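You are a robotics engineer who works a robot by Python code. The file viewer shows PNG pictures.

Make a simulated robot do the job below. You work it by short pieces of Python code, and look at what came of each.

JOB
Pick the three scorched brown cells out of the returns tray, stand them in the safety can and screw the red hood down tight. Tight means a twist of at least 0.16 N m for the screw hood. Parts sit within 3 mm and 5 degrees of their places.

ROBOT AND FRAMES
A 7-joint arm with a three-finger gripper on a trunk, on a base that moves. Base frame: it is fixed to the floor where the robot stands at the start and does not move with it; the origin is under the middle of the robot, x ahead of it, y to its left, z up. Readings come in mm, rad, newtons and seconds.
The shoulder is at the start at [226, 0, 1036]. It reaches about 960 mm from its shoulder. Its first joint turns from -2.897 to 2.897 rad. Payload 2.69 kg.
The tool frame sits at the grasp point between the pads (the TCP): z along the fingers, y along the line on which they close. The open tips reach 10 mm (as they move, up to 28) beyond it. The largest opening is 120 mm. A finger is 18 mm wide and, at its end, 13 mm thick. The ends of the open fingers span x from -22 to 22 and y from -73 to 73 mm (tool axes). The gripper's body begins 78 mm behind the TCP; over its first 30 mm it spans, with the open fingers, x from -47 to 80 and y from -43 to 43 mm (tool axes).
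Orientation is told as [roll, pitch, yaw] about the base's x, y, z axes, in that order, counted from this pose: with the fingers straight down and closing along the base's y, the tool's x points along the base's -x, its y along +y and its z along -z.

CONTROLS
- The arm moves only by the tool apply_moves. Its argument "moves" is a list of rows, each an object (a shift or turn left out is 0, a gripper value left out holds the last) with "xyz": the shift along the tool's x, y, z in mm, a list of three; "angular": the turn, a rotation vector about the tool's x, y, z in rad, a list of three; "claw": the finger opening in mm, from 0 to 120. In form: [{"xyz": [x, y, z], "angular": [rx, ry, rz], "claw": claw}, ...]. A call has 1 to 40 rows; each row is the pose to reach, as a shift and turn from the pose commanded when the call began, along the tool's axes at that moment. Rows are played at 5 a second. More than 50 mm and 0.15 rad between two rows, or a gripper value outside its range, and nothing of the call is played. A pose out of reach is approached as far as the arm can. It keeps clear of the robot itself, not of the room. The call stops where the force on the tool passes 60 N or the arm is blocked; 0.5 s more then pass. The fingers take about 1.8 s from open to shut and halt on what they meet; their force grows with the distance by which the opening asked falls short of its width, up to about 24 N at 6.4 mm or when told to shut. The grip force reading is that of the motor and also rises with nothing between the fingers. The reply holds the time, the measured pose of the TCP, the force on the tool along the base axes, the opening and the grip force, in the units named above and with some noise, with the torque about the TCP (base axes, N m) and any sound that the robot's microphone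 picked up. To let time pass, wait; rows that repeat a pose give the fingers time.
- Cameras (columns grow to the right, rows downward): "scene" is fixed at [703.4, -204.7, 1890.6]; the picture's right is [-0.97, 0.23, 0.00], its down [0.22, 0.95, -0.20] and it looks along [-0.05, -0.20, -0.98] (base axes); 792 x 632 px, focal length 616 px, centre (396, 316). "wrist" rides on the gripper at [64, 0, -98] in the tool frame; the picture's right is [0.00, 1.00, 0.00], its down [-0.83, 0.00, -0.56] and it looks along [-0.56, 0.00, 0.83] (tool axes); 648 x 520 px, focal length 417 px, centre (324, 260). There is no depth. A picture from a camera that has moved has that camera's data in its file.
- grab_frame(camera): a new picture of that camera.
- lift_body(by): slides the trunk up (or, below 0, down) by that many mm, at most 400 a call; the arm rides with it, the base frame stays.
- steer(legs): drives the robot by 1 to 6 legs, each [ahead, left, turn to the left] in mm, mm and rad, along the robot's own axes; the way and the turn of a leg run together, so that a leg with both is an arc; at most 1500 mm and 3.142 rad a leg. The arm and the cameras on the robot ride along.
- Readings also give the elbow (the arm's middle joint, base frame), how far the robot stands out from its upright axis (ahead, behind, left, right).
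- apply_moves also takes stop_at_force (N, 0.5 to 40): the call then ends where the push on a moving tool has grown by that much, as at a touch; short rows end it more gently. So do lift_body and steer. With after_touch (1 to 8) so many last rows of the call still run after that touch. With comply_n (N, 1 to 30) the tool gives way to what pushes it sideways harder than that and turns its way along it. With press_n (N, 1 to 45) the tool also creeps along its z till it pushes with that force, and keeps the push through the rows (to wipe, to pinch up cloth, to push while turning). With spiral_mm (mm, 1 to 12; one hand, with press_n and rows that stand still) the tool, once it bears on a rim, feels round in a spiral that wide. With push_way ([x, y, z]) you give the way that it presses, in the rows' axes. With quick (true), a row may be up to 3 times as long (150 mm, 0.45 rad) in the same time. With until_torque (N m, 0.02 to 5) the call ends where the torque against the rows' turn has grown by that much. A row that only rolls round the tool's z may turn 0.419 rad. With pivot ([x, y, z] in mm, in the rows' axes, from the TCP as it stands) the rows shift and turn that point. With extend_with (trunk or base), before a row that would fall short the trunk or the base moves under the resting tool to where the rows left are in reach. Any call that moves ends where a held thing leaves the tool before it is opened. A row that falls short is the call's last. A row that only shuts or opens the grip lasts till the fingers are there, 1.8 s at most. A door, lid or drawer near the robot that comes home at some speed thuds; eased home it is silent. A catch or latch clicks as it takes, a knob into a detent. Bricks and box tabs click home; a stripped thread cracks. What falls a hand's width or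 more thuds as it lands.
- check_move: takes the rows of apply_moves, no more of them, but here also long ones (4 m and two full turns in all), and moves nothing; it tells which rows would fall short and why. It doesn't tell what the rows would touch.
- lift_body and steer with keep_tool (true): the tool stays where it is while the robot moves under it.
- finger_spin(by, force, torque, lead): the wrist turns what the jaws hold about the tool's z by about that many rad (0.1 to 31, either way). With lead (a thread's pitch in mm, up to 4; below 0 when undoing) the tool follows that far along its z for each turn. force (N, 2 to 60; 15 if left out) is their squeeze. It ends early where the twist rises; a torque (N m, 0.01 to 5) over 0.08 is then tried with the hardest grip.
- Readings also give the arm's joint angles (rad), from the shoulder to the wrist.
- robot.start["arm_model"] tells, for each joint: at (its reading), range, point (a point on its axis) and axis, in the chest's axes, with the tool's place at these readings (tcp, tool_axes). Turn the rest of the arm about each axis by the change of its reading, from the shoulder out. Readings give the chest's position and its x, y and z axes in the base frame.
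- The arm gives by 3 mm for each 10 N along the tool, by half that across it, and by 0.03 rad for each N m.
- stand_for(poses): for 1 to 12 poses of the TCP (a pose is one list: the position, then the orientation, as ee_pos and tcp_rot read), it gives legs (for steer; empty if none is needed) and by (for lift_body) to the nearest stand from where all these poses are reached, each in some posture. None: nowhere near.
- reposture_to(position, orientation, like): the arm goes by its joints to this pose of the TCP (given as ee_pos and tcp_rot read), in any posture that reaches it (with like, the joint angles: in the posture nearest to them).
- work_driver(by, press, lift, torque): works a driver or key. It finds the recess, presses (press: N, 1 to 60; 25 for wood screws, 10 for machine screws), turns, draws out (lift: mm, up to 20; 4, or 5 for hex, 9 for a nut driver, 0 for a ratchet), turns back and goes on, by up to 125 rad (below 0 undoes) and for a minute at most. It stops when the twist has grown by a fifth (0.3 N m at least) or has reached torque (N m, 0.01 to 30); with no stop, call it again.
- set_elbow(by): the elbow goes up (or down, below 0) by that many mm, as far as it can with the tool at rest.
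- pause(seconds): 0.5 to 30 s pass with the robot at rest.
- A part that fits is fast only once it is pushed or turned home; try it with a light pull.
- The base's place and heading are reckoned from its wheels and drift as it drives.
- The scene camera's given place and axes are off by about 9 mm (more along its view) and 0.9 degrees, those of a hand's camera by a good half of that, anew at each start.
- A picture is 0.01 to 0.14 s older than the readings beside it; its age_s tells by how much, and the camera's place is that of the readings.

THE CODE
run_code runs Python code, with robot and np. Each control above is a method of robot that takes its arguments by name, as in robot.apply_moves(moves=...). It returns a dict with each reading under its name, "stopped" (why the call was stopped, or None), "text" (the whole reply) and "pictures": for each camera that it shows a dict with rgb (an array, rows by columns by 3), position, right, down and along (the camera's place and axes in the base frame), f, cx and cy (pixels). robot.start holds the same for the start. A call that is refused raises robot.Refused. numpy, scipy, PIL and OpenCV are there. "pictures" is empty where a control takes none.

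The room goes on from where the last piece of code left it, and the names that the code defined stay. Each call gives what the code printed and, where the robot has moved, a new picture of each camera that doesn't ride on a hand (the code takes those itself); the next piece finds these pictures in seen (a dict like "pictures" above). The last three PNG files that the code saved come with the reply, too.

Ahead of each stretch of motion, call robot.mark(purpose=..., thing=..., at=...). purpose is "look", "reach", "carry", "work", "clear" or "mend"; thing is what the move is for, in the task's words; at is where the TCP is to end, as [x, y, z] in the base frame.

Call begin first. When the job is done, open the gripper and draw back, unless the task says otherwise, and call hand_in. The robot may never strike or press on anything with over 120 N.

Request:
begin()

```text
The code runs in /workdir/runs/start0.
time_s: 0.0
ee_pos: [368.4, -406.0, 1134.4]
tcp_rot: [0.002, 0.0, 0.0]
contact_force: [-0.1, -0.3, -0.3]
wrist_torque: [-0.02, -0.01, 0.0]
finger_gap: 119.9
grasp_force: 0.2
joint angles: [0.305, 1.997, 1.051, 1.632, -2.079, -2.011, -2.168]
elbow: [525.3, -125.6, 1202.8]
trunk travel left (down, up): [-613.0, 0.0]
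robot x, y, heading: [2.9, 0.7, -0.004]
stands out: [595.0, 306.0, 306.0, 488.0]
chest position: [125.8, 0.3, 1036.8]
chest axes: [[1.0, 0.0, 0.0], [0.0, 1.0, 0.0], [0.0, 0.0, 1.0]]
at 0 s; pictures: scene
```

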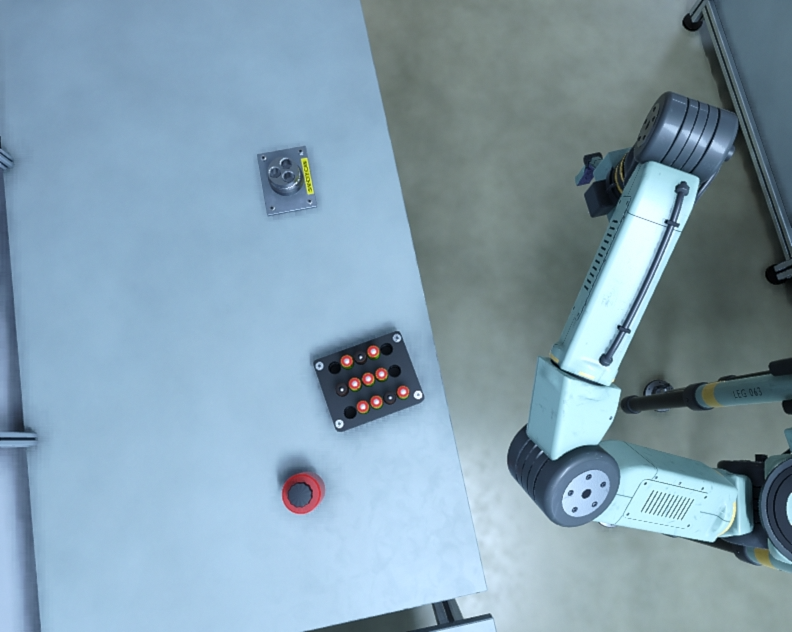

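```python
from PIL import Image
import cv2
print({k:v for k,v in robot.start.items() if k not in('pictures',)})
p=robot.start['pictures']['scene']
print({k:v for k,v in p.items() if k!='rgb'})
def crop(p,box,s,name):
    im=Image.fromarray(p['rgb']).crop(box); im=im.resize((im.width*s,im.height*s),Image.BICUBIC); im.save(name)
crop(p,(300,320,440,445),7,'a.png')
crop(p,(240,130,340,230),9,'b.png')
r=robot.grab_frame(camera='wrist')
w=r['pictures']['wrist']; print({k:v for k,v in w.items() if k!='rgb'})
Image.fromarray(w['rgb']).save('c.png')
```

```text
{'stopped': None, 'text': 'time_s: 0.0\nee_pos: [368.4, -406.0, 1134.4]\ntcp_rot: [0.002, 0.0, 0.0]\ncontact_force: [-0.1, -0.3, -0.3]\nwrist_torque: [-0.02, -0.01, 0.0]\nfinger_gap: 119.9\ngrasp_force: 0.2\njoint angles: [0.305, 1.997, 1.051, 1.632, -2.079, -2.011, -2.168]\nelbow: [525.3, -125.6, 1202.8]\ntrunk travel left (down, up): [-613.0, 0.0]\nrobot x, y, heading: [2.9, 0.7, -0.004]\nstands out: [595.0, 306.0, 306.0, 488.0]\nchest position: [125.8, 0.3, 1036.8]\nchest axes: [[1.0, 0.0, 0.0], [0.0, 1.0, 0.0], [0.0, 0.0, 1.0]]', 'time_s': 0.0, 'ee_pos': [368.4, -406.0, 1134.4], 'tcp_rot': [0.002, 0.0, 0.0], 'contact_force': [-0.1, -0.3, -0.3], 'wrist_torque': [-0.02, -0.01, 0.0], 'finger_gap': 119.9, 'grasp_force': 0.2, 'joint angles': [0.305, 1.997, 1.051, 1.632, -2.079, -2.011, -2.168], 'elbow': [525.3, -125.6, 1202.8], 'trunk travel left (down, up)': [-613.0, 0.0], 'robot x, y, heading': [2.9, 0.7, -0.004], 'stands out': [595.0, 306.0, 306.0, 488.0], 'chest position': [125.8, 0.3, 1036.8], 'chest axes': [[1.0, 0.0, 0.0], [0.0, 1.0, 0.0], [0.0, 0.0, 1.0]], 'arm_model': {'at': [0.30473, 1.99701, 1.05121, 1.63276, -2.07904, -2.00992, -2.16822], 'range': [[-2.86234, 2.86234], [-1.15192, 2.16421], [-2.56563, 2.56563],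 [0.03491, 2.56563], [-2.86234, 2.86234], [-2.00713, 2.00713], [-3.00197, 3.00197]], 'point': [[100.0, 0.0, 100.0], [100.0, 0.0, 0.0], [193.8, -29.5, 44.6], [396.6, -125.4, 164.8], [367.6, -222.9, 229.3], [243.0, -406.0, 333.5], [243.0, -406.0, 263.5]], 'axis': [[0.0, 0.0, -1.0], [-0.3, -0.954, 0.0], [0.8686, -0.2731, 0.4134], [0.1934, -0.5813, -0.7904], [-0.509, -0.7482, 0.4257], [-0.8268, 0.5624, -0.0002], [-0.0001, -0.0005, -1.0]], 'slides': [False, False, False, False, False, False, False], 'tcp': [242.9, -406.1, 98.1], 'tool_axes': [[-1.0, 0.0, 0.0001], [0.0, 1.0, -0.0005], [-0.0001, -0.0005, -1.0]]}}
{'position': array([ 703.4, -204.7, 1890.6]), 'right': array([-0.974 ,  0.2268,  0.    ]), 'down': array([ 0.222 ,  0.9537, -0.203 ]), 'along': array([-0.046 , -0.1977, -0.9792]), 'f': 616.3, 'cx': 396.0, 'cy': 316.0, 'age_s': 0.025}
{'position': array([ 303.8, -406.5, 1232.2]), 'right': array([-0.0043,  1.    ,  0.001 ]), 'down': array([0.8309, 0.0031, 0.5564]), 'along': array([ 0.5564,  0.0032, -0.8309]), 'f': 416.9, 'cx': 324.0, 'cy': 260.0, 'age_s': 0.025}
at 0 s; pictures: a.png, b.png, c.png
```

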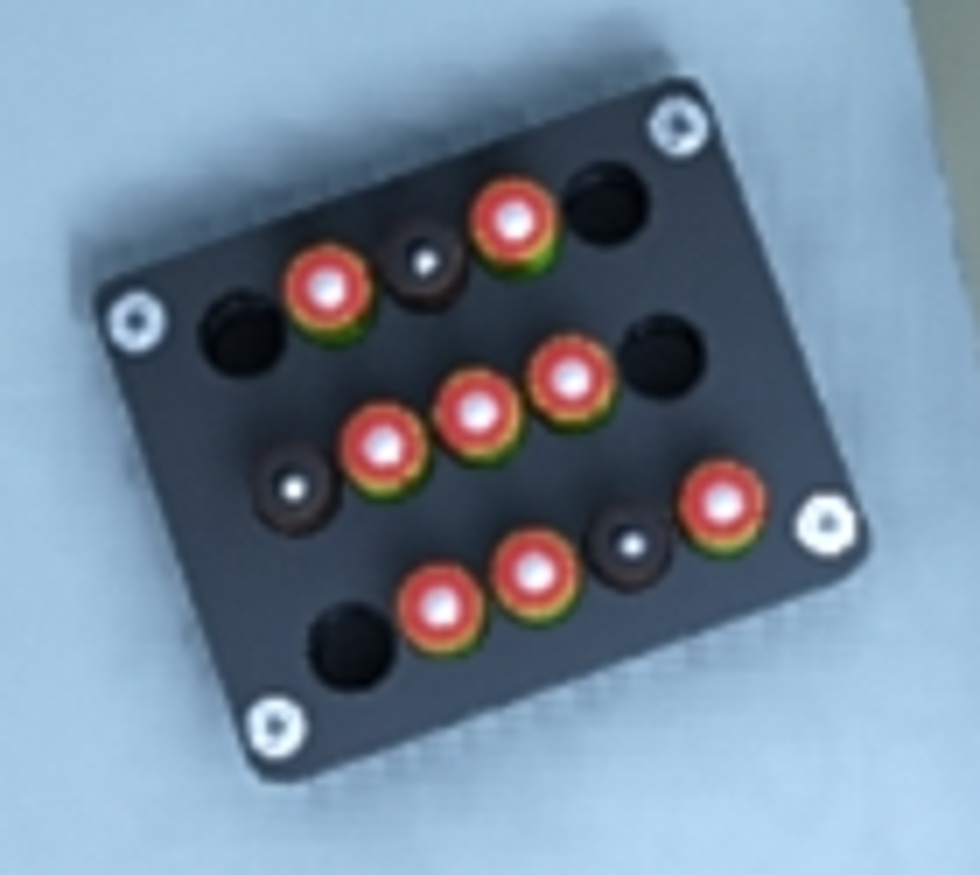

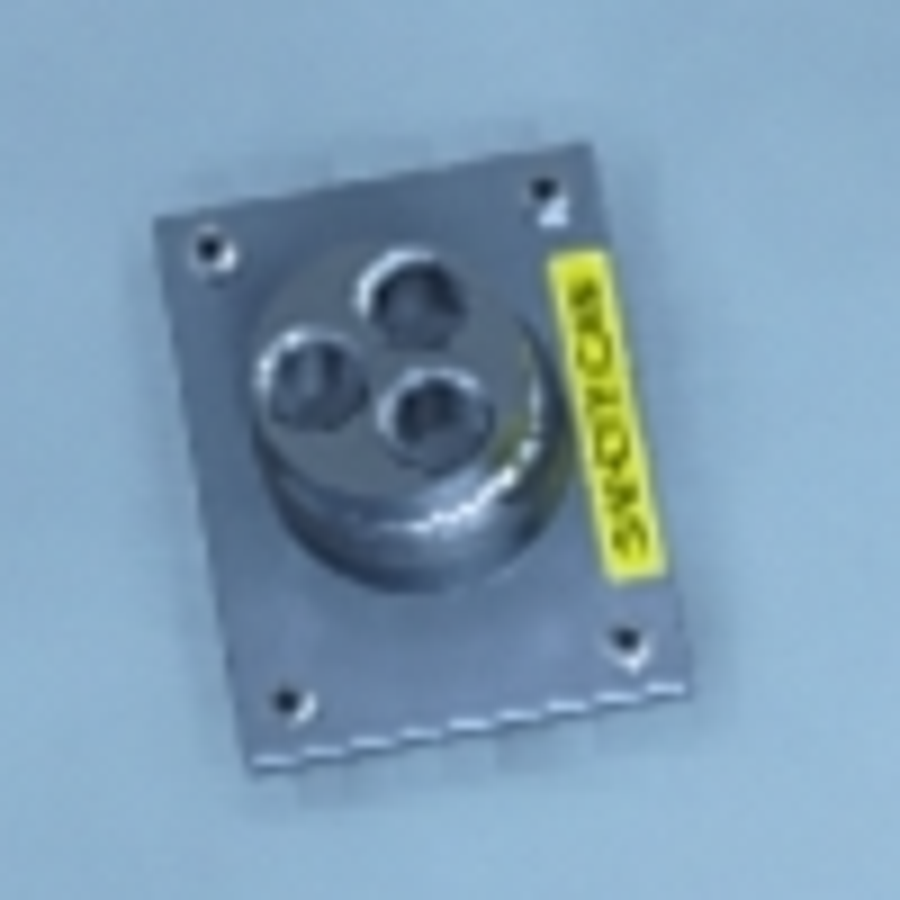

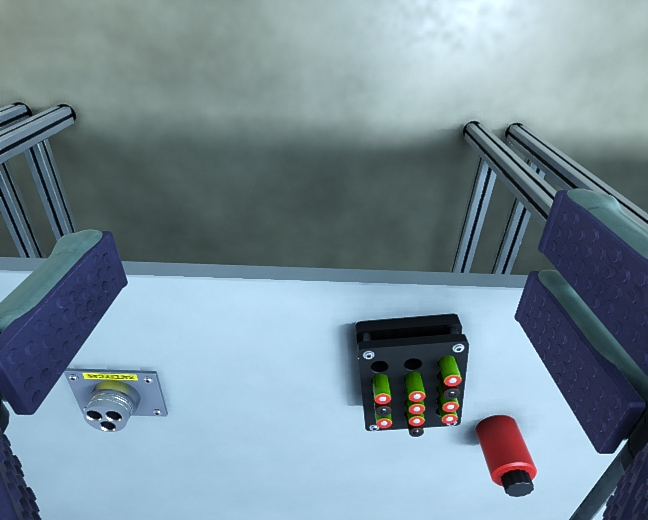

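```python
S0=p; W0=w
crop(w,(340,300,490,450),7,'a.png')
crop(w,(55,355,180,445),8,'b.png')
im1=Image.fromarray(w['rgb']).crop((455,400,555,510)).resize((600,660),Image.BICUBIC)
im2=Image.fromarray(p['rgb']).crop((265,455,340,530)).resize((675,675),Image.BICUBIC)
im=Image.new('RGB',(1275,675)); im.paste(im1,(0,0)); im.paste(im2,(600,0)); im.save('c.png')
```

```text
at 0 s; pictures: a.png, b.png, c.png
```

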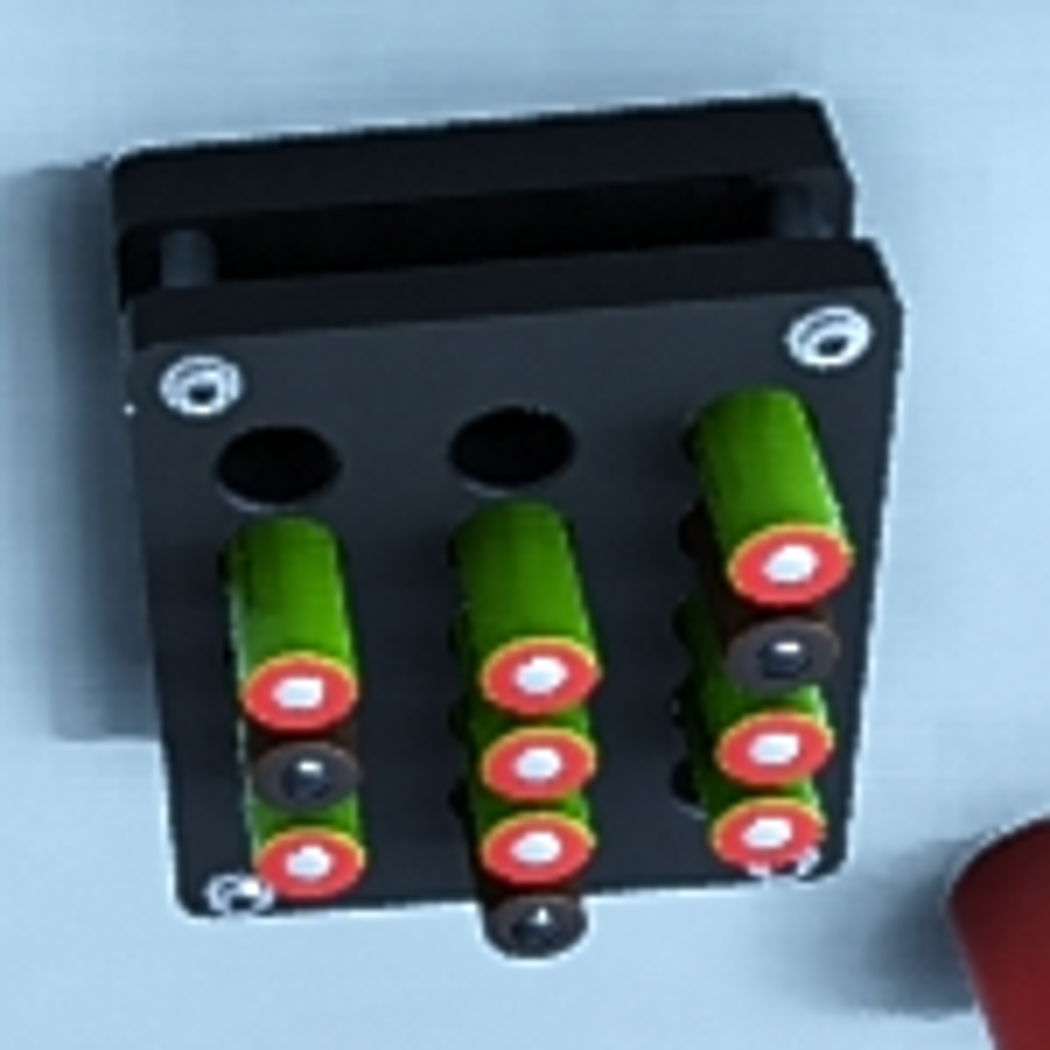

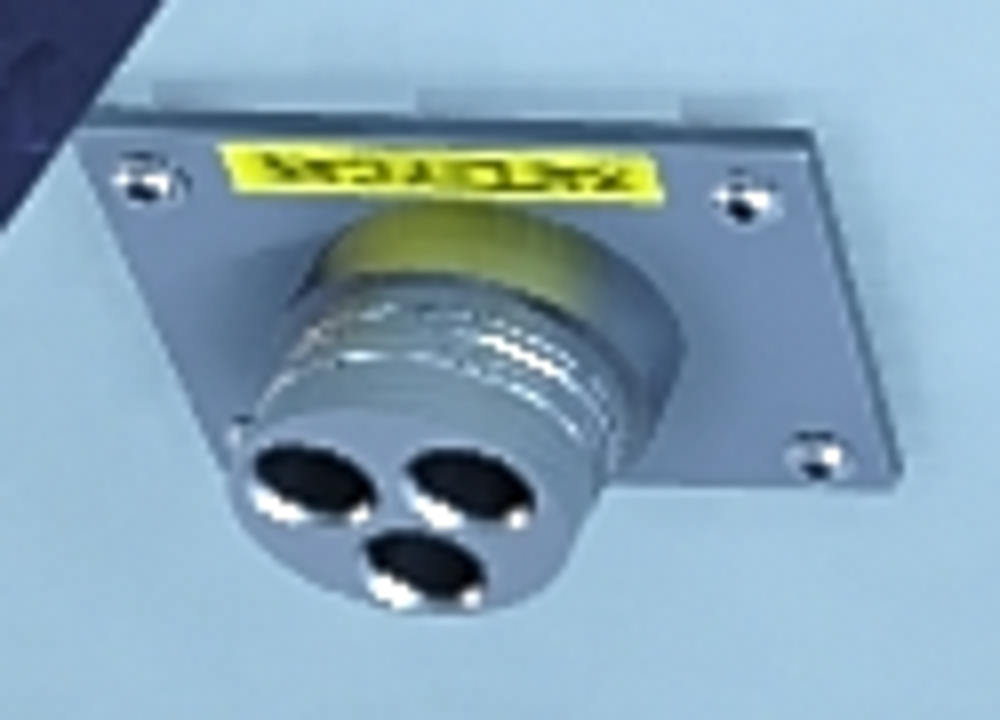

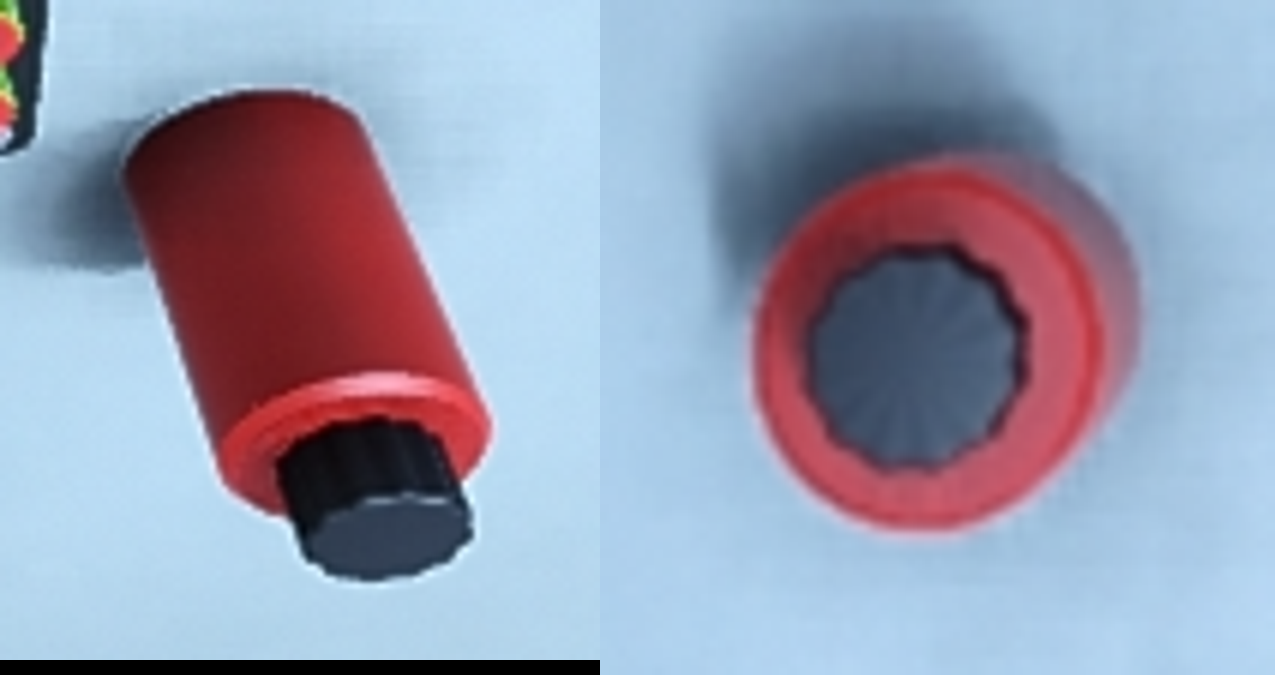

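```python
def ray(c,uv):
    d=np.array(c['along'])+np.array(c['right'])*(uv[0]-c['cx'])/c['f']+np.array(c['down'])*(uv[1]-c['cy'])/c['f']
    return np.array(c['position'],float),d/np.linalg.norm(d)
def tri(obs):
    A=np.zeros((3,3));b=np.zeros(3);rs=[ray(c,uv) for c,uv in obs]
    for o,d in rs:
        M=np.eye(3)-np.outer(d,d);A+=M;b+=M@o
    X=np.linalg.solve(A,b)
    return X,[round(float(np.linalg.norm(np.cross(X-o,d))),2) for o,d in rs]
def proj(c,X):
    v=np.array(X,float)-c['position']; z=v@c['along']
    return np.stack([c['cx']+c['f']*(v@c['right'])/z,c['cy']+c['f']*(v@c['down'])/z],-1)
def onz(c,uv,z):
    o,d=ray(c,uv); return o+d*(z-o[2])/d[2]
sa=lambda x,y:(300+x/7,320+y/7); wa=lambda x,y:(340+x/7,300+y/7)
sb=lambda x,y:(240+x/9,130+y/9); wb=lambda x,y:(55+x/8,355+y/8)
F={'A':(sa(425,261),wa(306,775)),'B':(sa(293,487),wa(534,926)),'C':(sa(631,544),wa(782,654)),
'g11':(sa(514,221),wa(299,692)),'g13':(sa(327,287),wa(308,863)),
'g21':(sa(571,378),wa(541,675)),'g22':(sa(477,412),wa(538,764)),'g23':(sa(383,446),wa(537,848)),
'g30':(sa(722,502),wa(790,565)),'g32':(sa(534,571),wa(774,747)),'g33':(sa(440,606),wa(768,833)),
's1':(sa(678,126),wa(201,385)),'s2':(sa(827,523),wa(828,338)),'s3':(sa(136,321),wa(238,893)),
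'h1':(sb(411,300),wb(314,484)),'h2':(sb(433,418),wb(470,490)),'h3':(sb(311,379),wb(425,570)),
'p1':(sb(545,192),wb(148,182)),'p2':(sb(627,640),wb(745,203)),'p3':(sb(290,702),wb(817,460)),
'knob':((265+(915-600)/9,455+360/9),(455+386/6,400+537/6))}
np.set_printoptions(precision=2,suppress=True)
P0={}
for k,(a,b) in F.items():
    X,e=tri([(S0,a),(W0,b)]);P0[k]=X;print(k,X,e)
for uv in [(360,0),(486,590),(305,631),(40,630)]: print(onz(S0,uv,P0['p2'][2]-5))
```

```text
A [ 725.45 -340.77  924.54] [6.96, 6.96]
B [ 764.64 -297.79  926.47] [6.94, 6.94]
C [ 693.22 -267.73  925.74] [8.0, 8.0]
g11 [ 703.7  -344.42  924.92] [7.61, 7.61]
g13 [ 748.02 -339.25  925.83] [7.55, 7.55]
g21 [ 698.36 -306.3   925.97] [8.28, 8.28]
g22 [ 720.64 -303.78  926.3 ] [8.07, 8.07]
g23 [ 742.77 -301.13  926.68] [8.01, 8.01]
g30 [ 671.01 -271.41  926.76] [8.81, 8.81]
g32 [ 715.33 -266.12  927.08] [8.61, 8.61]
g33 [ 737.37 -263.36  927.68] [8.51, 8.51]
s1 [ 661.49 -361.2   897.66] [8.13, 8.13]
s2 [ 647.61 -263.16  901.2 ] [9.12, 9.12]
s3 [ 793.93 -345.35  900.28] [7.44, 7.44]
h1 [ 783.35 -712.29  888.75] [3.88, 3.88]
h2 [ 783.77 -686.48  889.64] [4.13, 4.13]
h3 [ 805.19 -699.78  889.87] [4.02, 4.02]
p1 [ 755.55 -749.93  849.1 ] [3.53, 3.53]
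p2 [ 758.17 -649.06  851.62] [4.77, 4.77]
p3 [ 825.53 -650.68  853.55] [4.65, 4.65]
knob [ 854.22 -157.7   949.13] [7.94, 7.94]
[  580.6  -1039.71   846.62]
[616.    48.55 846.62]
[907.08  42.34 846.62]
[1310.65  -53.12  846.62]
at 0 s; pictures: none, as the robot has not moved
```

```python
yaw=np.radians(6.7)
poses=[[725,-341,935,0,0,yaw],[693,-268,1020,0,0,yaw],[765,-298,1020,0,0,yaw],[790,-700,930,0,0,yaw],[790,-700,1070,0,0,yaw],[854,-158,950,0,0,yaw],[854,-158,1070,0,0,yaw]]
print(robot.stand_for(poses=poses))
im=Image.fromarray(W0['rgb']); 
im.crop((488,160,648,480)).resize((640,1280),Image.BICUBIC).save('a.png')
im.crop((0,200,160,520)).resize((640,1280),Image.BICUBIC).save('b.png')
```

```text
{'stopped': None, 'text': 'legs: [[225.0, -300.0, 0.0]]\nby: 0.0', 'legs': [[225.0, -300.0, 0.0]], 'by': 0.0, 'pictures': {}}
at 0 s; pictures: scene, a.png, b.png
```

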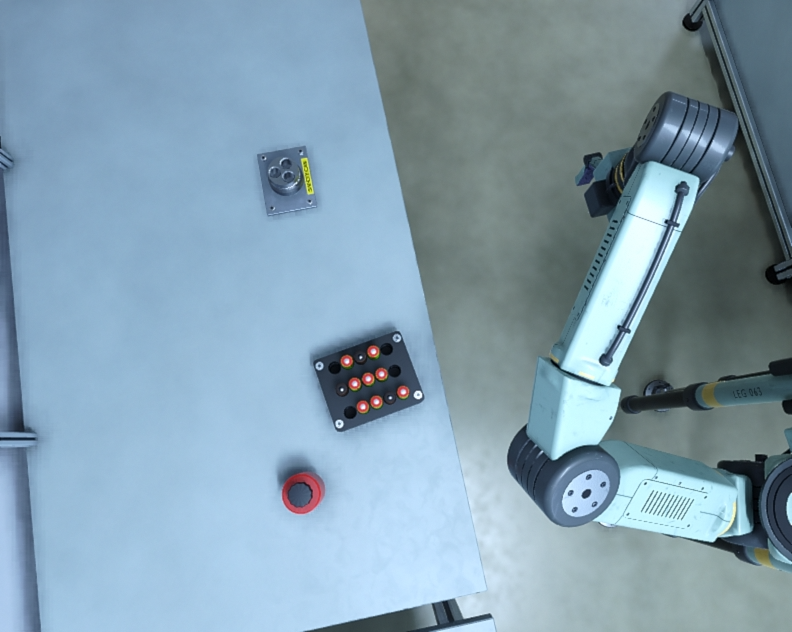

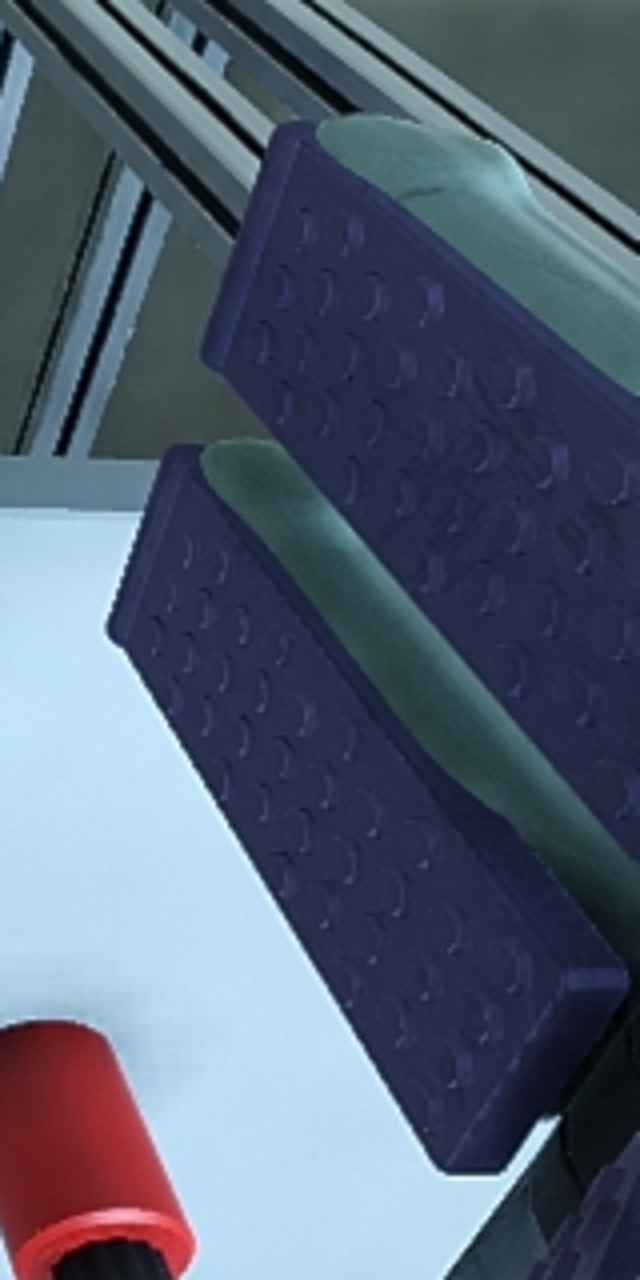

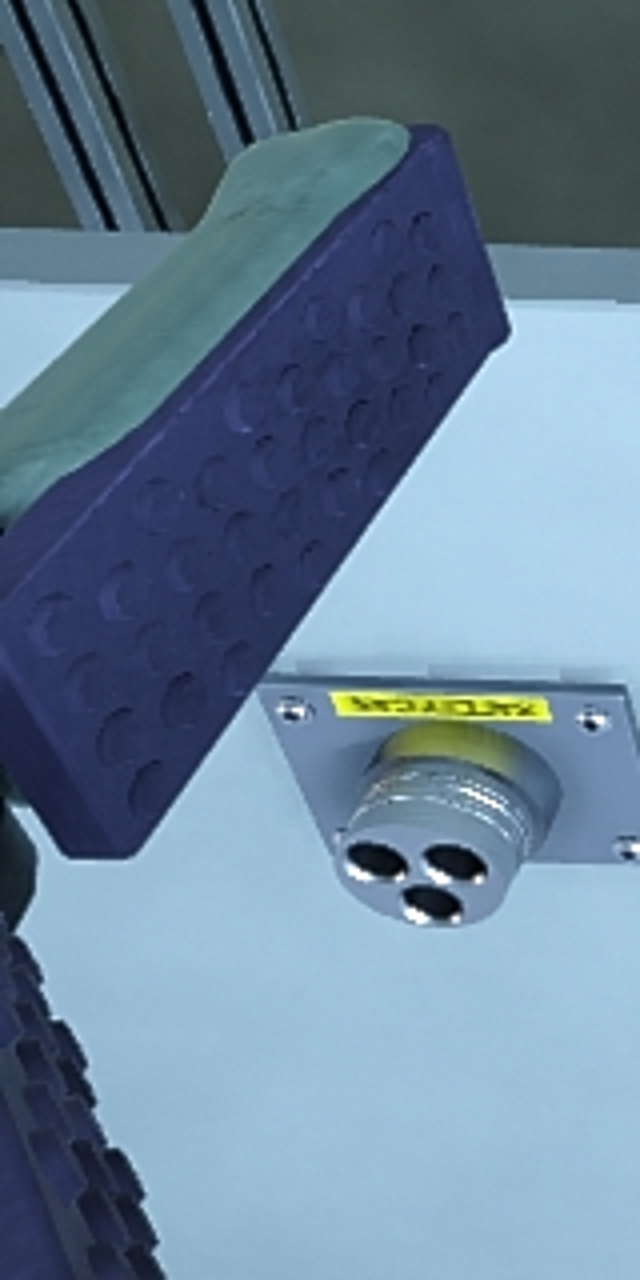

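```python
robot.mark(purpose='reach',thing='scorched brown cell in the returns tray',at=[540,-766,1134])
r=robot.steer(legs=[[170,-360,0]])
print(r['text'])
V=[]
def snap(name='w.png',s=2):
    r=robot.grab_frame(camera='wrist'); w=dict(r['pictures']['wrist'])
    w['r']={k:v for k,v in r.items() if k not in('pictures','text')}
    V.append(w)
    im=Image.fromarray(w['rgb']); im.resize((im.width*s,im.height*s),Image.BICUBIC).save(name)
    print('view',len(V)-1,w['position'],w['r'].get('ee_pos'))
    return w
w=snap(); print(w['r'])
```

```text
time_s: 3.5
ee_pos: [545.1, -758.1, 1133.6]
tcp_rot: [-0.001, -0.001, 0.004]
contact_force: [-0.3, 0.3, 0.0]
wrist_torque: [0.0, -0.02, -0.02]
finger_gap: 119.9
grasp_force: 0.0
joint angles: [0.305, 1.997, 1.051, 1.632, -2.079, -2.011, -2.168]
elbow: [696.4, -478.2, 1200.8]
trunk travel left (down, up): [-613.0, 0.0]
robot x, y, heading: [174.7, -353.8, 0.004]
stands out: [594.0, 306.0, 306.0, 488.0]
chest position: [300.7, -354.4, 1036.1]
chest axes: [[1.0, 0.0044, 0.0002], [-0.0044, 1.0, -0.0002], [-0.0002, 0.0002, 1.0]]
view 0 [ 481.  -758.4 1232.4] None
{'stopped': None, 'taken': ''}
at 3 s; pictures: scene, w.png
```

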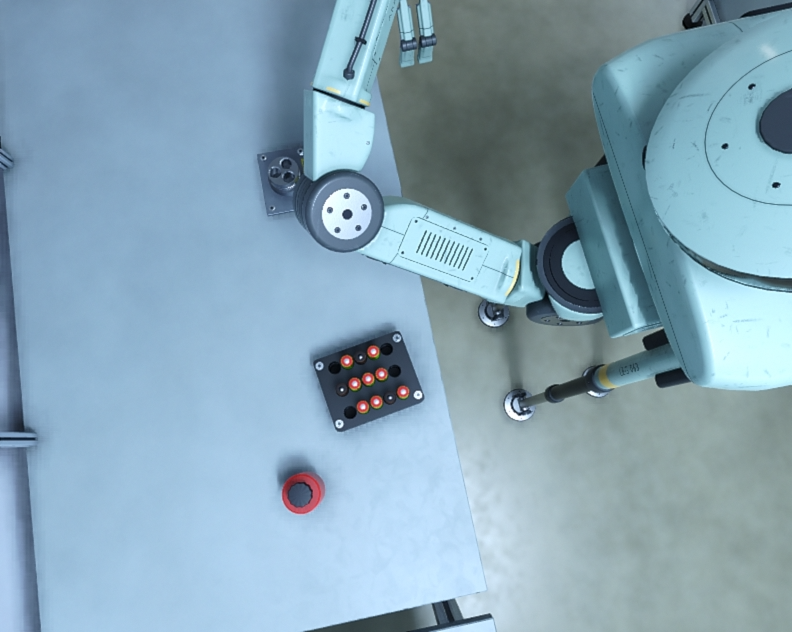

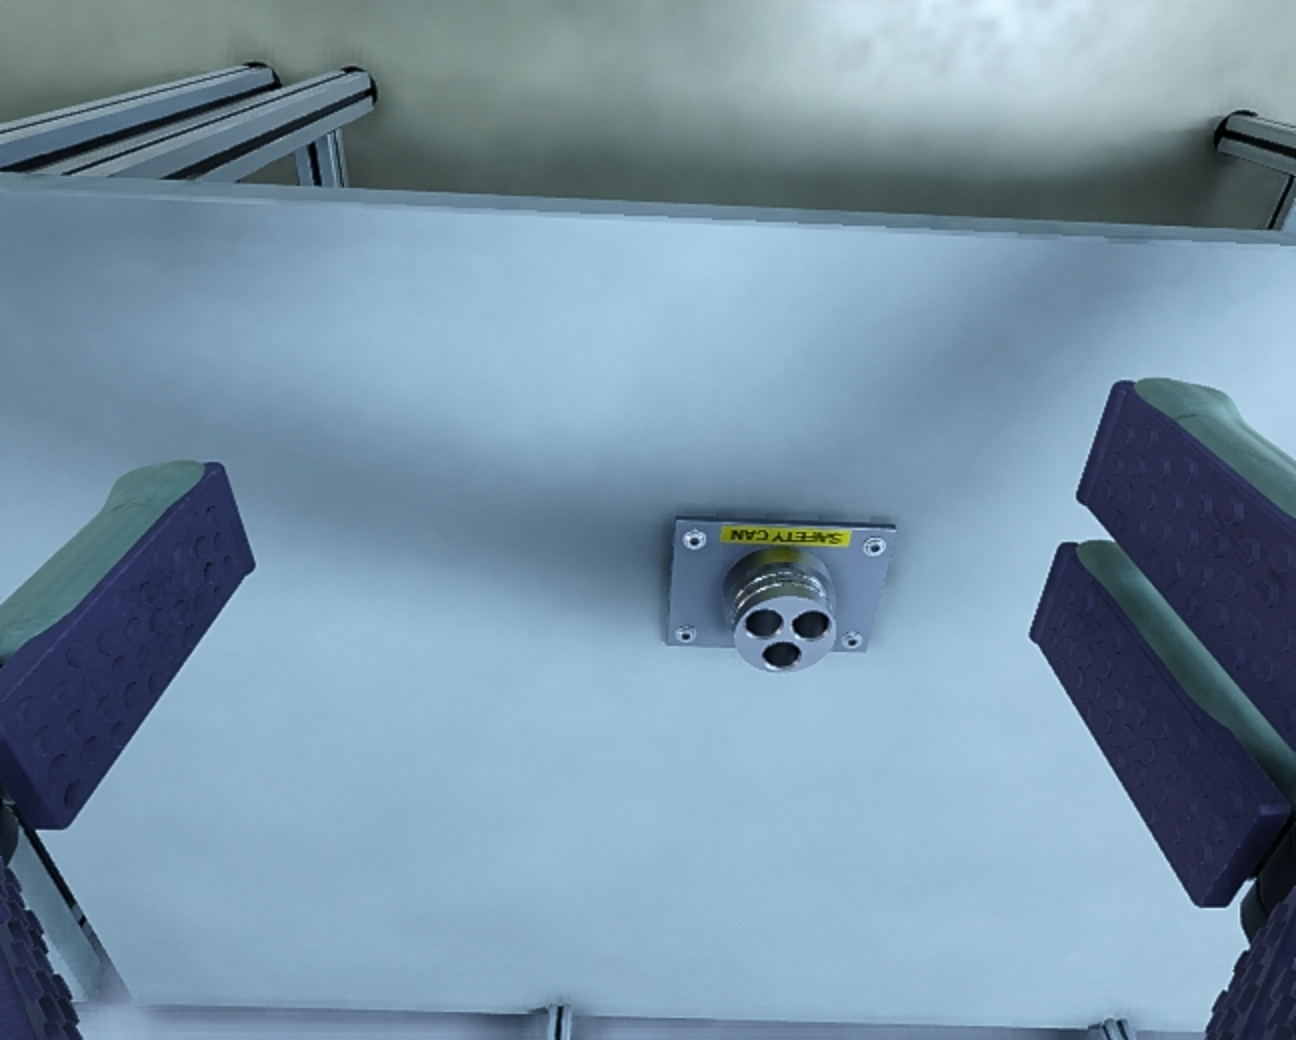

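```python
from scipy.spatial.transform import Rotation as Rot
R0=np.diag([-1.,1,-1])
def Rof(rpy): return Rot.from_euler('xyz',rpy).as_matrix()@R0
last=r
V[0]['r']={k:v for k,v in r.items() if k not in('pictures','text')}
def plan(wps,step=40,astep=0.12,start=None,ease=True):
    # wps: list of (pos, rpy or None, claw or None); polyline through them
    p0=np.array(last['ee_pos'],float) if start is None else np.array(start[0],float)
    Rs=Rof(last['tcp_rot'] if start is None else start[1])
    rows=[];p=p0.copy();R=Rs.copy()
    for wp in wps:
        q,rpy,cl=wp[:3]; st=wp[3] if len(wp)>3 else step
        q=np.array(q,float);Rq=R if rpy is None else Rof(rpy)
        rv=Rot.from_matrix(R.T@Rq).as_rotvec()
        n=max(1,int(np.ceil(max(np.linalg.norm(q-p)/st,np.linalg.norm(rv)/astep))))
        for i in range(1,n+1):
            t=i/n;pi=p+(q-p)*t;Ri=R@Rot.from_rotvec(rv*t).as_matrix()
            row={'xyz':[float(x) for x in Rs.T@(pi-p0)],'angular':[float(x) for x in Rot.from_matrix(Rs.T@Ri).as_rotvec()]}
            if cl is not None: row['claw']=float(cl)
            rows.append(row)
        p,R=q,Rq
    return rows
def show(r):
    print({k:r.get(k) for k in ['stopped','time_s','ee_pos','tcp_rot','contact_force','wrist_torque','finger_gap','grasp_force','joint angles','elbow','chest position','robot x, y, heading']})
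    known=('time_s','ee_pos','tcp_rot','contact_force','wrist_torque','finger_gap','grasp_force','joint angles','elbow','trunk travel','robot x','stands out','chest')
    for l in r['text'].split('\n'):
        if not l.startswith(known): print('  >>',l)
def run(rows,**kw):
    global last
    last=robot.apply_moves(moves=rows,**kw); show(last); return last
def snap(name='w.png',s=2,n=4):
    ws=[robot.grab_frame(camera='wrist')['pictures']['wrist'] for i in range(n)]
    w=dict(ws[-1])
    for k in('position','right','down','along'): w[k]=np.mean([x[k] for x in ws],0)
    w['rgb']=np.mean([x['rgb'] for x in ws],0).round().astype(np.uint8)
    w['r']={k:v for k,v in last.items() if k not in('pictures','text')}
    V.append(w)
    if name:
        im=Image.fromarray(w['rgb']); im.resize((im.width*s,im.height*s),Image.BICUBIC).save(name)
    print('view',len(V)-1,w['position'],np.std([x['position'] for x in ws],0))
    return w
rows=plan([([675,-450,1050],[0,0,yaw],26)],step=45)
print(len(rows),robot.check_move(moves=rows)['text'])
allr=plan([([675,-450,1050],[0,0,yaw],26),([725,-341,940],None,None),([725,-341,1030],None,None),([790,-700,1000],None,None),([790,-700,930],None,None),([693,-268,1000],None,None),([693,-268,940],None,None),([854,-158,1000],None,None),([854,-158,960],None,None),([854,-158,1070],None,None),([790,-700,1070],None,None)],step=150)
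print(len(allr),robot.check_move(moves=allr)['text'])
```

```text
8 every row is in reach
22 every row is in reach
at 3 s; pictures: scene
```

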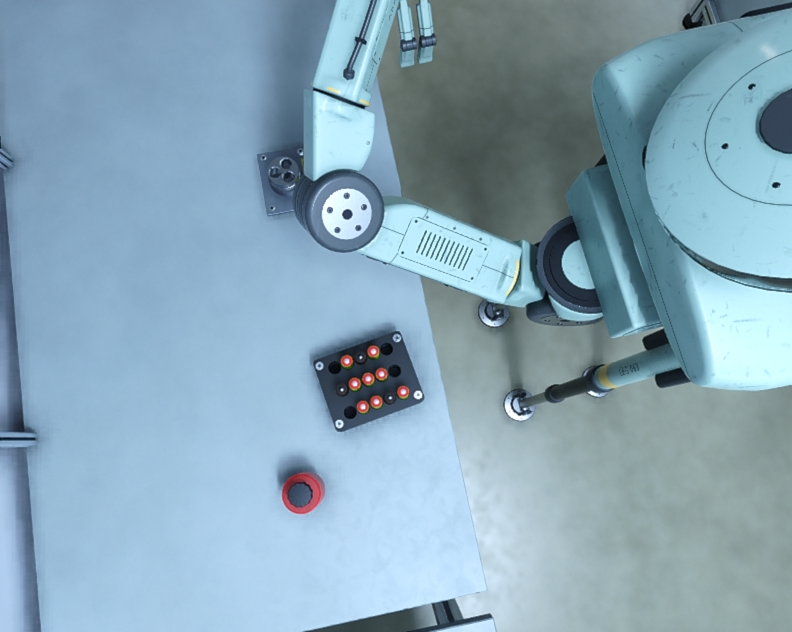

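```python
V=[]; snap(None)
robot.mark(purpose='reach',thing='first scorched brown cell',at=[725,-341,940])
run(rows); print(last['pictures'].keys())
snap()
```

```text
view 0 [ 481.  -758.4 1232.4] [0. 0. 0.]
{'stopped': None, 'time_s': 5.5, 'ee_pos': [677.3, -452.3, 1051.5], 'tcp_rot': [-0.003, 0.003, 0.115], 'contact_force': [0.0, 0.1, 0.3], 'wrist_torque': [0.02, 0.0, -0.01], 'finger_gap': 25.9, 'grasp_force': 0.1, 'joint angles': [-0.867, 1.871, 0.923, 2.215, -2.227, -1.855, -1.658], 'elbow': [639.1, -114.5, 1162.5], 'chest position': [301.5, -355.0, 1036.8], 'robot x, y, heading': [174.9, -354.1, 0.002]}
  >> joints allow a turn about the tool's z of: [4.712, -1.571]
dict_keys([])
view 1 [ 613.8 -459.5 1149.4] [0. 0. 0.]
at 5 s; pictures: scene, w.png
```

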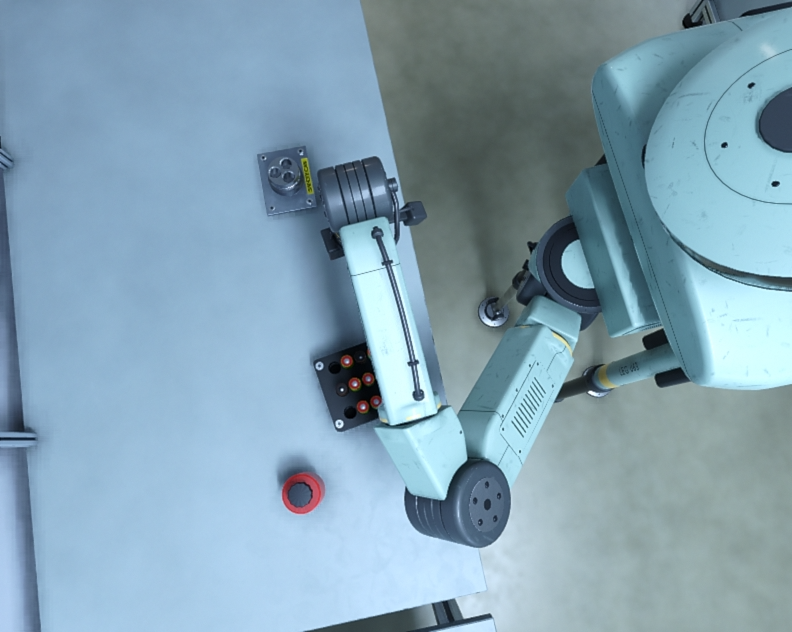

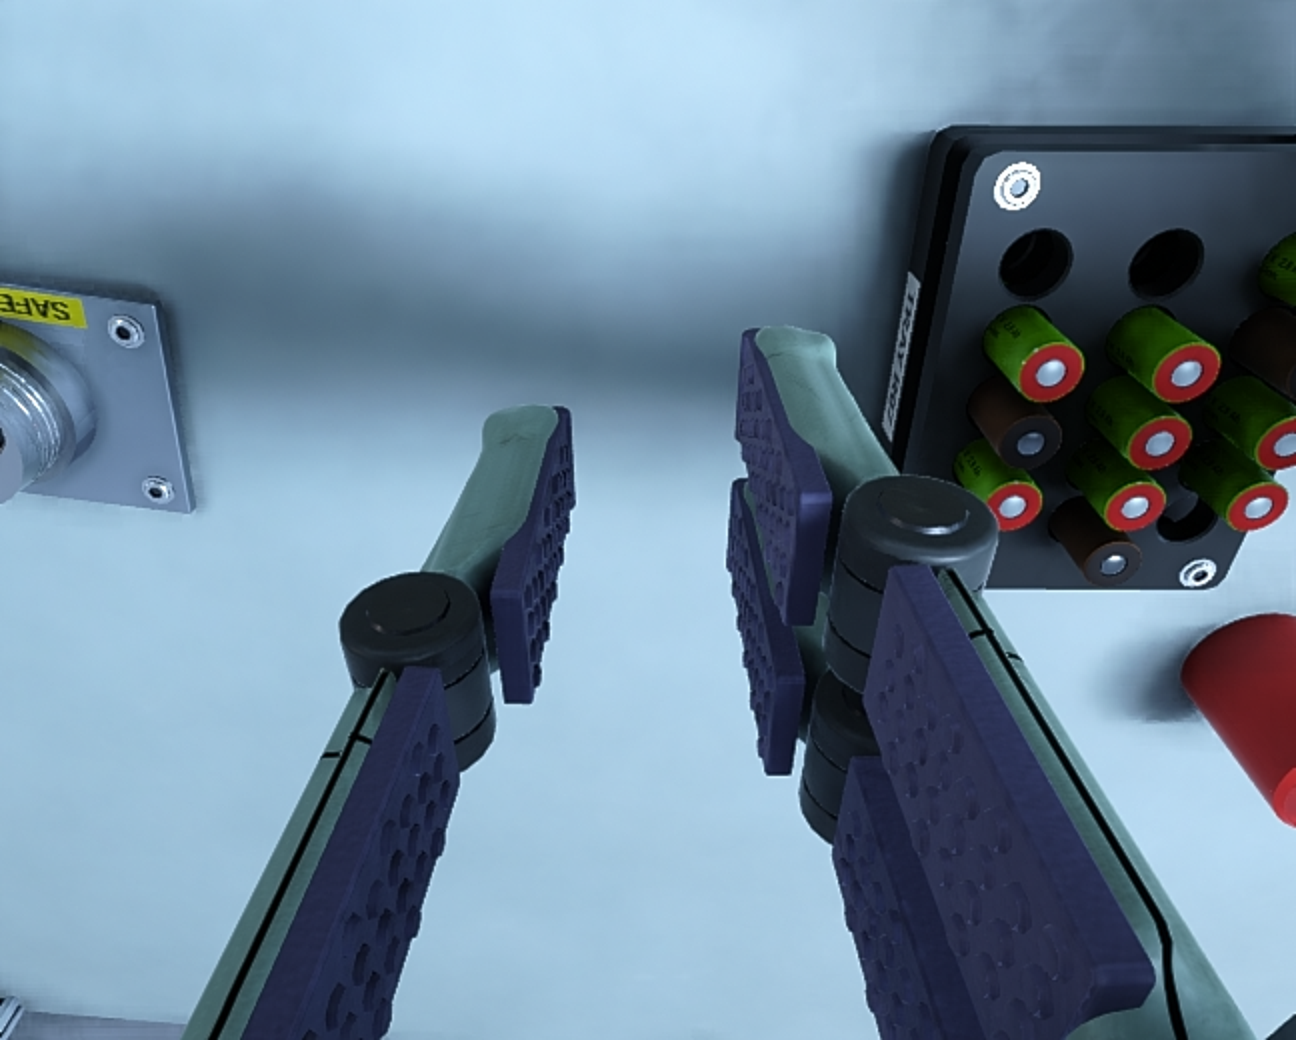

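```python
h=lambda x,y:(x/2,y/2)
O1={'g11':h(1050,371),'A':h(1031,441),'g13':h(1013,505),'g21':h(1186,372),'g22':h(1159,442),'g23':h(1135,505),'B':h(1112,562),'g33':h(1258,506),'s1':h(1017,186),'s4':h(1197,573),'p2':h(126,331),'p3':h(157,490)}
O0={'p1':h(694,539),'p2':h(875,546),'p3':h(852,640),'p4':h(686,634),'h1':h(763.5,624),'h2':h(810.5,626),'h3':h(781,655)}
for k in O1:
    if k in F: print(k,'W0+V1',*tri([(W0,F[k][1]),(V[1],O1[k])]),' S+V1',*tri([(S0,F[k][0]),(V[1],O1[k])]))
for k in O0:
    if k in F: print(k,'W0+V0',*tri([(W0,F[k][1]),(V[0],O0[k])]))
    if k in O1: print(k,'V1+V0',*tri([(V[1],O1[k]),(V[0],O0[k])]))
for v in V:
    R=Rof(v['r']['tcp_rot']); print(R.T@(v['position']-v['r']['ee_pos']),[(R.T@v[k]*1000).round(1) for k in('right','down','along')])
R=Rof(robot.start['tcp_rot']);v=W0; print(R.T@(v['position']-robot.start['ee_pos']),[(R.T@v[k]*1000).round(1) for k in('right','down','along')])
am=robot.start['arm_model']
def fk(r):
    q=np.array(r['joint angles']);T=np.array(am['tcp']);A=np.array(am['tool_axes']).T
    for i in range(6,-1,-1):
        ax=np.array(am['axis'][i]);ax/=np.linalg.norm(ax);Q=Rot.from_rotvec(ax*(q[i]-am['at'][i])).as_matrix();pt=np.array(am['point'][i])
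        T=pt+Q@(T-pt);A=Q@A
    C=np.array(r['chest axes']).T
    return np.array(r['chest position'])+C@T,Rot.from_matrix(C@A@R0).as_euler('xyz')*1000
for v in V: print(fk(v['r']),v['r']['ee_pos'],v['r']['tcp_rot'],v['r']['chest axes'])
crop(V[1],(220,150,440,400),5,'a.png')
```

```text
g11 W0+V1 [ 694.77 -337.59  929.92] [1.06, 1.06]  S+V1 [ 698.68 -345.69  940.46] [8.01, 8.01]
A W0+V1 [ 717.06 -334.43  929.24] [1.19, 1.19]  S+V1 [ 720.58 -341.5   937.63] [7.63, 7.63]
g13 W0+V1 [ 738.56 -332.52  930.79] [1.15, 1.15]  S+V1 [ 742.61 -339.76  937.98] [8.48, 8.48]
g21 W0+V1 [ 690.59 -299.31  929.8 ] [0.95, 0.95]  S+V1 [ 694.17 -309.41  941.38] [7.64, 7.64]
g22 W0+V1 [ 712.5  -297.1   930.28] [0.95, 0.95]  S+V1 [ 715.99 -306.32  939.92] [7.91, 7.91]
g23 W0+V1 [ 734.3  -294.61  930.64] [0.86, 0.86]  S+V1 [ 737.84 -303.25  938.68] [8.16, 8.16]
B W0+V1 [ 756.17 -292.35  930.61] [0.84, 0.84]  S+V1 [ 759.97 -299.13  936.11] [7.55, 7.55]
g33 W0+V1 [ 730.19 -256.51  930.56] [0.79, 0.79]  S+V1 [ 733.15 -266.93  939.63] [7.81, 7.81]
s1 W0+V1 [ 652.36 -353.44  903.83] [1.3, 1.3]  S+V1 [ 657.29 -362.57  922.34] [7.81, 7.81]
p2 W0+V1 [ 746.17 -637.08  859.92] [1.12, 1.12]  S+V1 [ 760.39 -660.86  826.22] [4.27, 4.27]
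p3 W0+V1 [ 815.54 -640.56  858.96] [1.14, 1.14]  S+V1 [ 827.83 -656.23  840.39] [4.97, 4.97]
p1 W0+V0 [ 738.15 -732.24  864.24] [0.93, 0.93]
p2 W0+V0 [ 740.8  -634.62  866.03] [0.86, 0.86]
p2 V1+V0 [ 743.89 -633.34  863.61] [0.32, 0.32]
p3 W0+V0 [ 807.95 -637.45  866.19] [0.97, 0.97]
p3 V1+V0 [ 811.56 -636.12  863.81] [0.19, 0.19]
h1 W0+V0 [ 765.9  -696.66  901.31] [0.88, 0.88]
h2 W0+V0 [ 766.97 -672.09  901.52] [0.81, 0.81]
h3 W0+V0 [ 787.91 -685.33  901.31] [0.6, 0.6]
[ 64.    -0.14 -98.86] [array([   3.5, 1000. ,   -0.4]), array([-831.9,    2.7, -555. ]), array([-554.9,    2.3,  832. ])]
[ 64.2   -0.16 -97.71] [array([   2.2, 1000. ,    0.3]), array([-830.8,    1.9, -556.4]), array([-556.5,    1. ,  830.8])]
[ 64.6  -0.3 -97.8] [array([   4.3, 1000. ,    1. ]), array([-830.9,    4.2, -556.4]), array([-556.4,    1.5,  830.9])]
(array([ 545.52, -759.34, 1134.5 ]), array([-0.15, -0.23,  4.44])) [545.1, -758.1, 1133.6] [-0.001, -0.001, 0.004] [[1.0, 0.0044, 0.0002], [-0.0044, 1.0, -0.0002], [-0.0002, 0.0002, 1.0]]
(array([ 677.09, -453.27, 1050.7 ]), array([ -2.52,   3.44, 114.12])) [677.3, -452.3, 1051.5] [-0.003, 0.003, 0.115] [[1.0, 0.0043, 0.0], [-0.0043, 1.0, 0.0002], [0.0, -0.0002, 1.0]]
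at 5 s; pictures: a.png
```

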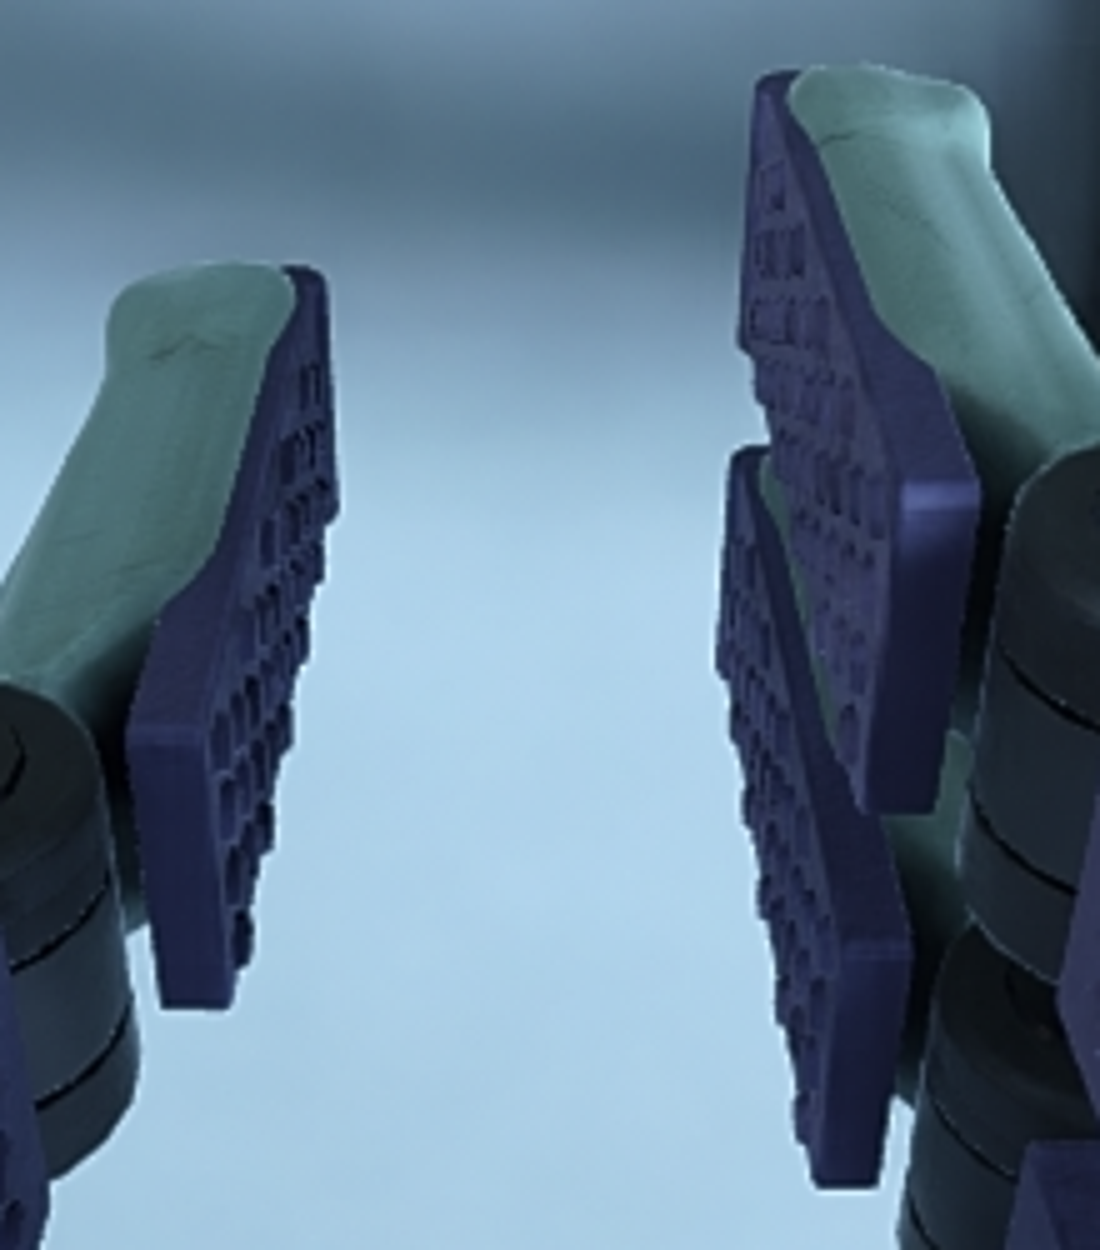

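```python
from scipy.optimize import least_squares
L_=lambda x,y:(x/4,200+y/4); R_=lambda x,y:(488+x/4,160+y/4); C_=lambda x,y:(220+x/5,150+y/5)
# (gapidx, finger(0 single, +1 near, -1 far), xside, tip?, uv)
FO=[(0,0,1,1,L_(443,126)),(0,0,-1,1,L_(512,338)),(0,0,-1,0,L_(133,858)),
(0,1,1,1,R_(278,122)),(0,1,-1,1,R_(199,367)),(0,-1,1,1,R_(167,446)),(0,-1,-1,1,R_(105,639)),(0,-1,-1,0,R_(442,1173)),(0,-1,1,0,R_(568,975)),
(1,0,1,1,C_(326,267)),(1,0,-1,1,C_(340,519)),(1,0,1,0,C_(207,737)),(1,0,-1,0,C_(232,1008)),
(1,1,1,1,C_(755,73)),(1,1,-1,1,C_(737,349)),(1,1,1,0,C_(902,490)),(1,1,-1,0,C_(866,812)),
(1,-1,1,1,C_(729,447)),(1,-1,-1,1,C_(714,669)),(1,-1,1,0,C_(843,948)),(1,-1,-1,0,C_(815,1188))]
a0=np.arctan2(0.5562,0.831)
Rc0=np.array([[0,1,0],[-np.cos(a0),0,-np.sin(a0)],[-np.sin(a0),0,np.cos(a0)]]).T  # columns right, down, along in tool
pc0=np.array([64.,0,-98]); f=416.9
def ptool(cal,X):
    Rc=Rot.from_rotvec(cal[3:6]).as_matrix()@Rc0; v=(np.array(X,float)-pc0-cal[:3])@Rc
    return np.stack([324+f*v[...,0]/v[...,2],260+f*v[...,1]/v[...,2]],-1)
def fres(cal,g):
    L,zt,off,hw,et,eb=g;out=[]
    for gi,fi,xs,tip,uv in FO:
        gap=(119.9,25.9)[gi];z=(10,zt)[gi]-(0 if tip else L)
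        X=[fi*off+xs*hw,(1 if fi else -1)*(gap/2+(et if tip else eb)),z]
        out+=list((ptool(cal,X)-uv)/0.6)
    return np.array(out+[(off-13)/0.3,(hw-8.8)/0.5,et/0.7,(eb-0.5)/0.7])
def res(x): return np.r_[fres(x[:6],x[6:]),x[:3]/4,x[3:6]/0.008]
s=least_squares(res,np.r_[np.zeros(6),40,27,13,9,0,0]);print(s.x[:3],s.x[3:6]*1000,s.x[6:],s.cost)
sd=np.sqrt(np.diag(np.linalg.inv(s.jac.T@s.jac)));print(sd[:3],sd[3:6]*1000,sd[6:]);print(s.fun[:42].reshape(-1,2).T*0.6)
cal=s.x[:6];gpar=s.x[6:]
```

```text
[ 3.39 -0.9   7.82] [ 2.86 -1.42 -5.34] [45.63 28.   12.96  9.01  0.01  1.93] 37.61842630087659
[0.22 0.2  0.33] [1.23 2.46 1.24] [0.18 0.12 0.05 0.04 0.1  0.07]
[[ 0.34 -0.22  0.17  0.46  0.05  0.25 -0.1  -0.79  0.49  0.43  0.09 -0.66
   0.13  0.13 -0.12  0.32 -0.96 -0.03 -0.13  0.46 -0.24]
 [ 0.66 -0.51  0.5   1.26 -1.6   1.24 -1.08  0.29 -0.67  0.84 -1.25 -1.68
   1.3   0.57 -0.77 -0.83  1.36  0.77 -0.12 -0.86  0.63]]
at 5 s; pictures: none, as the robot has not moved
```

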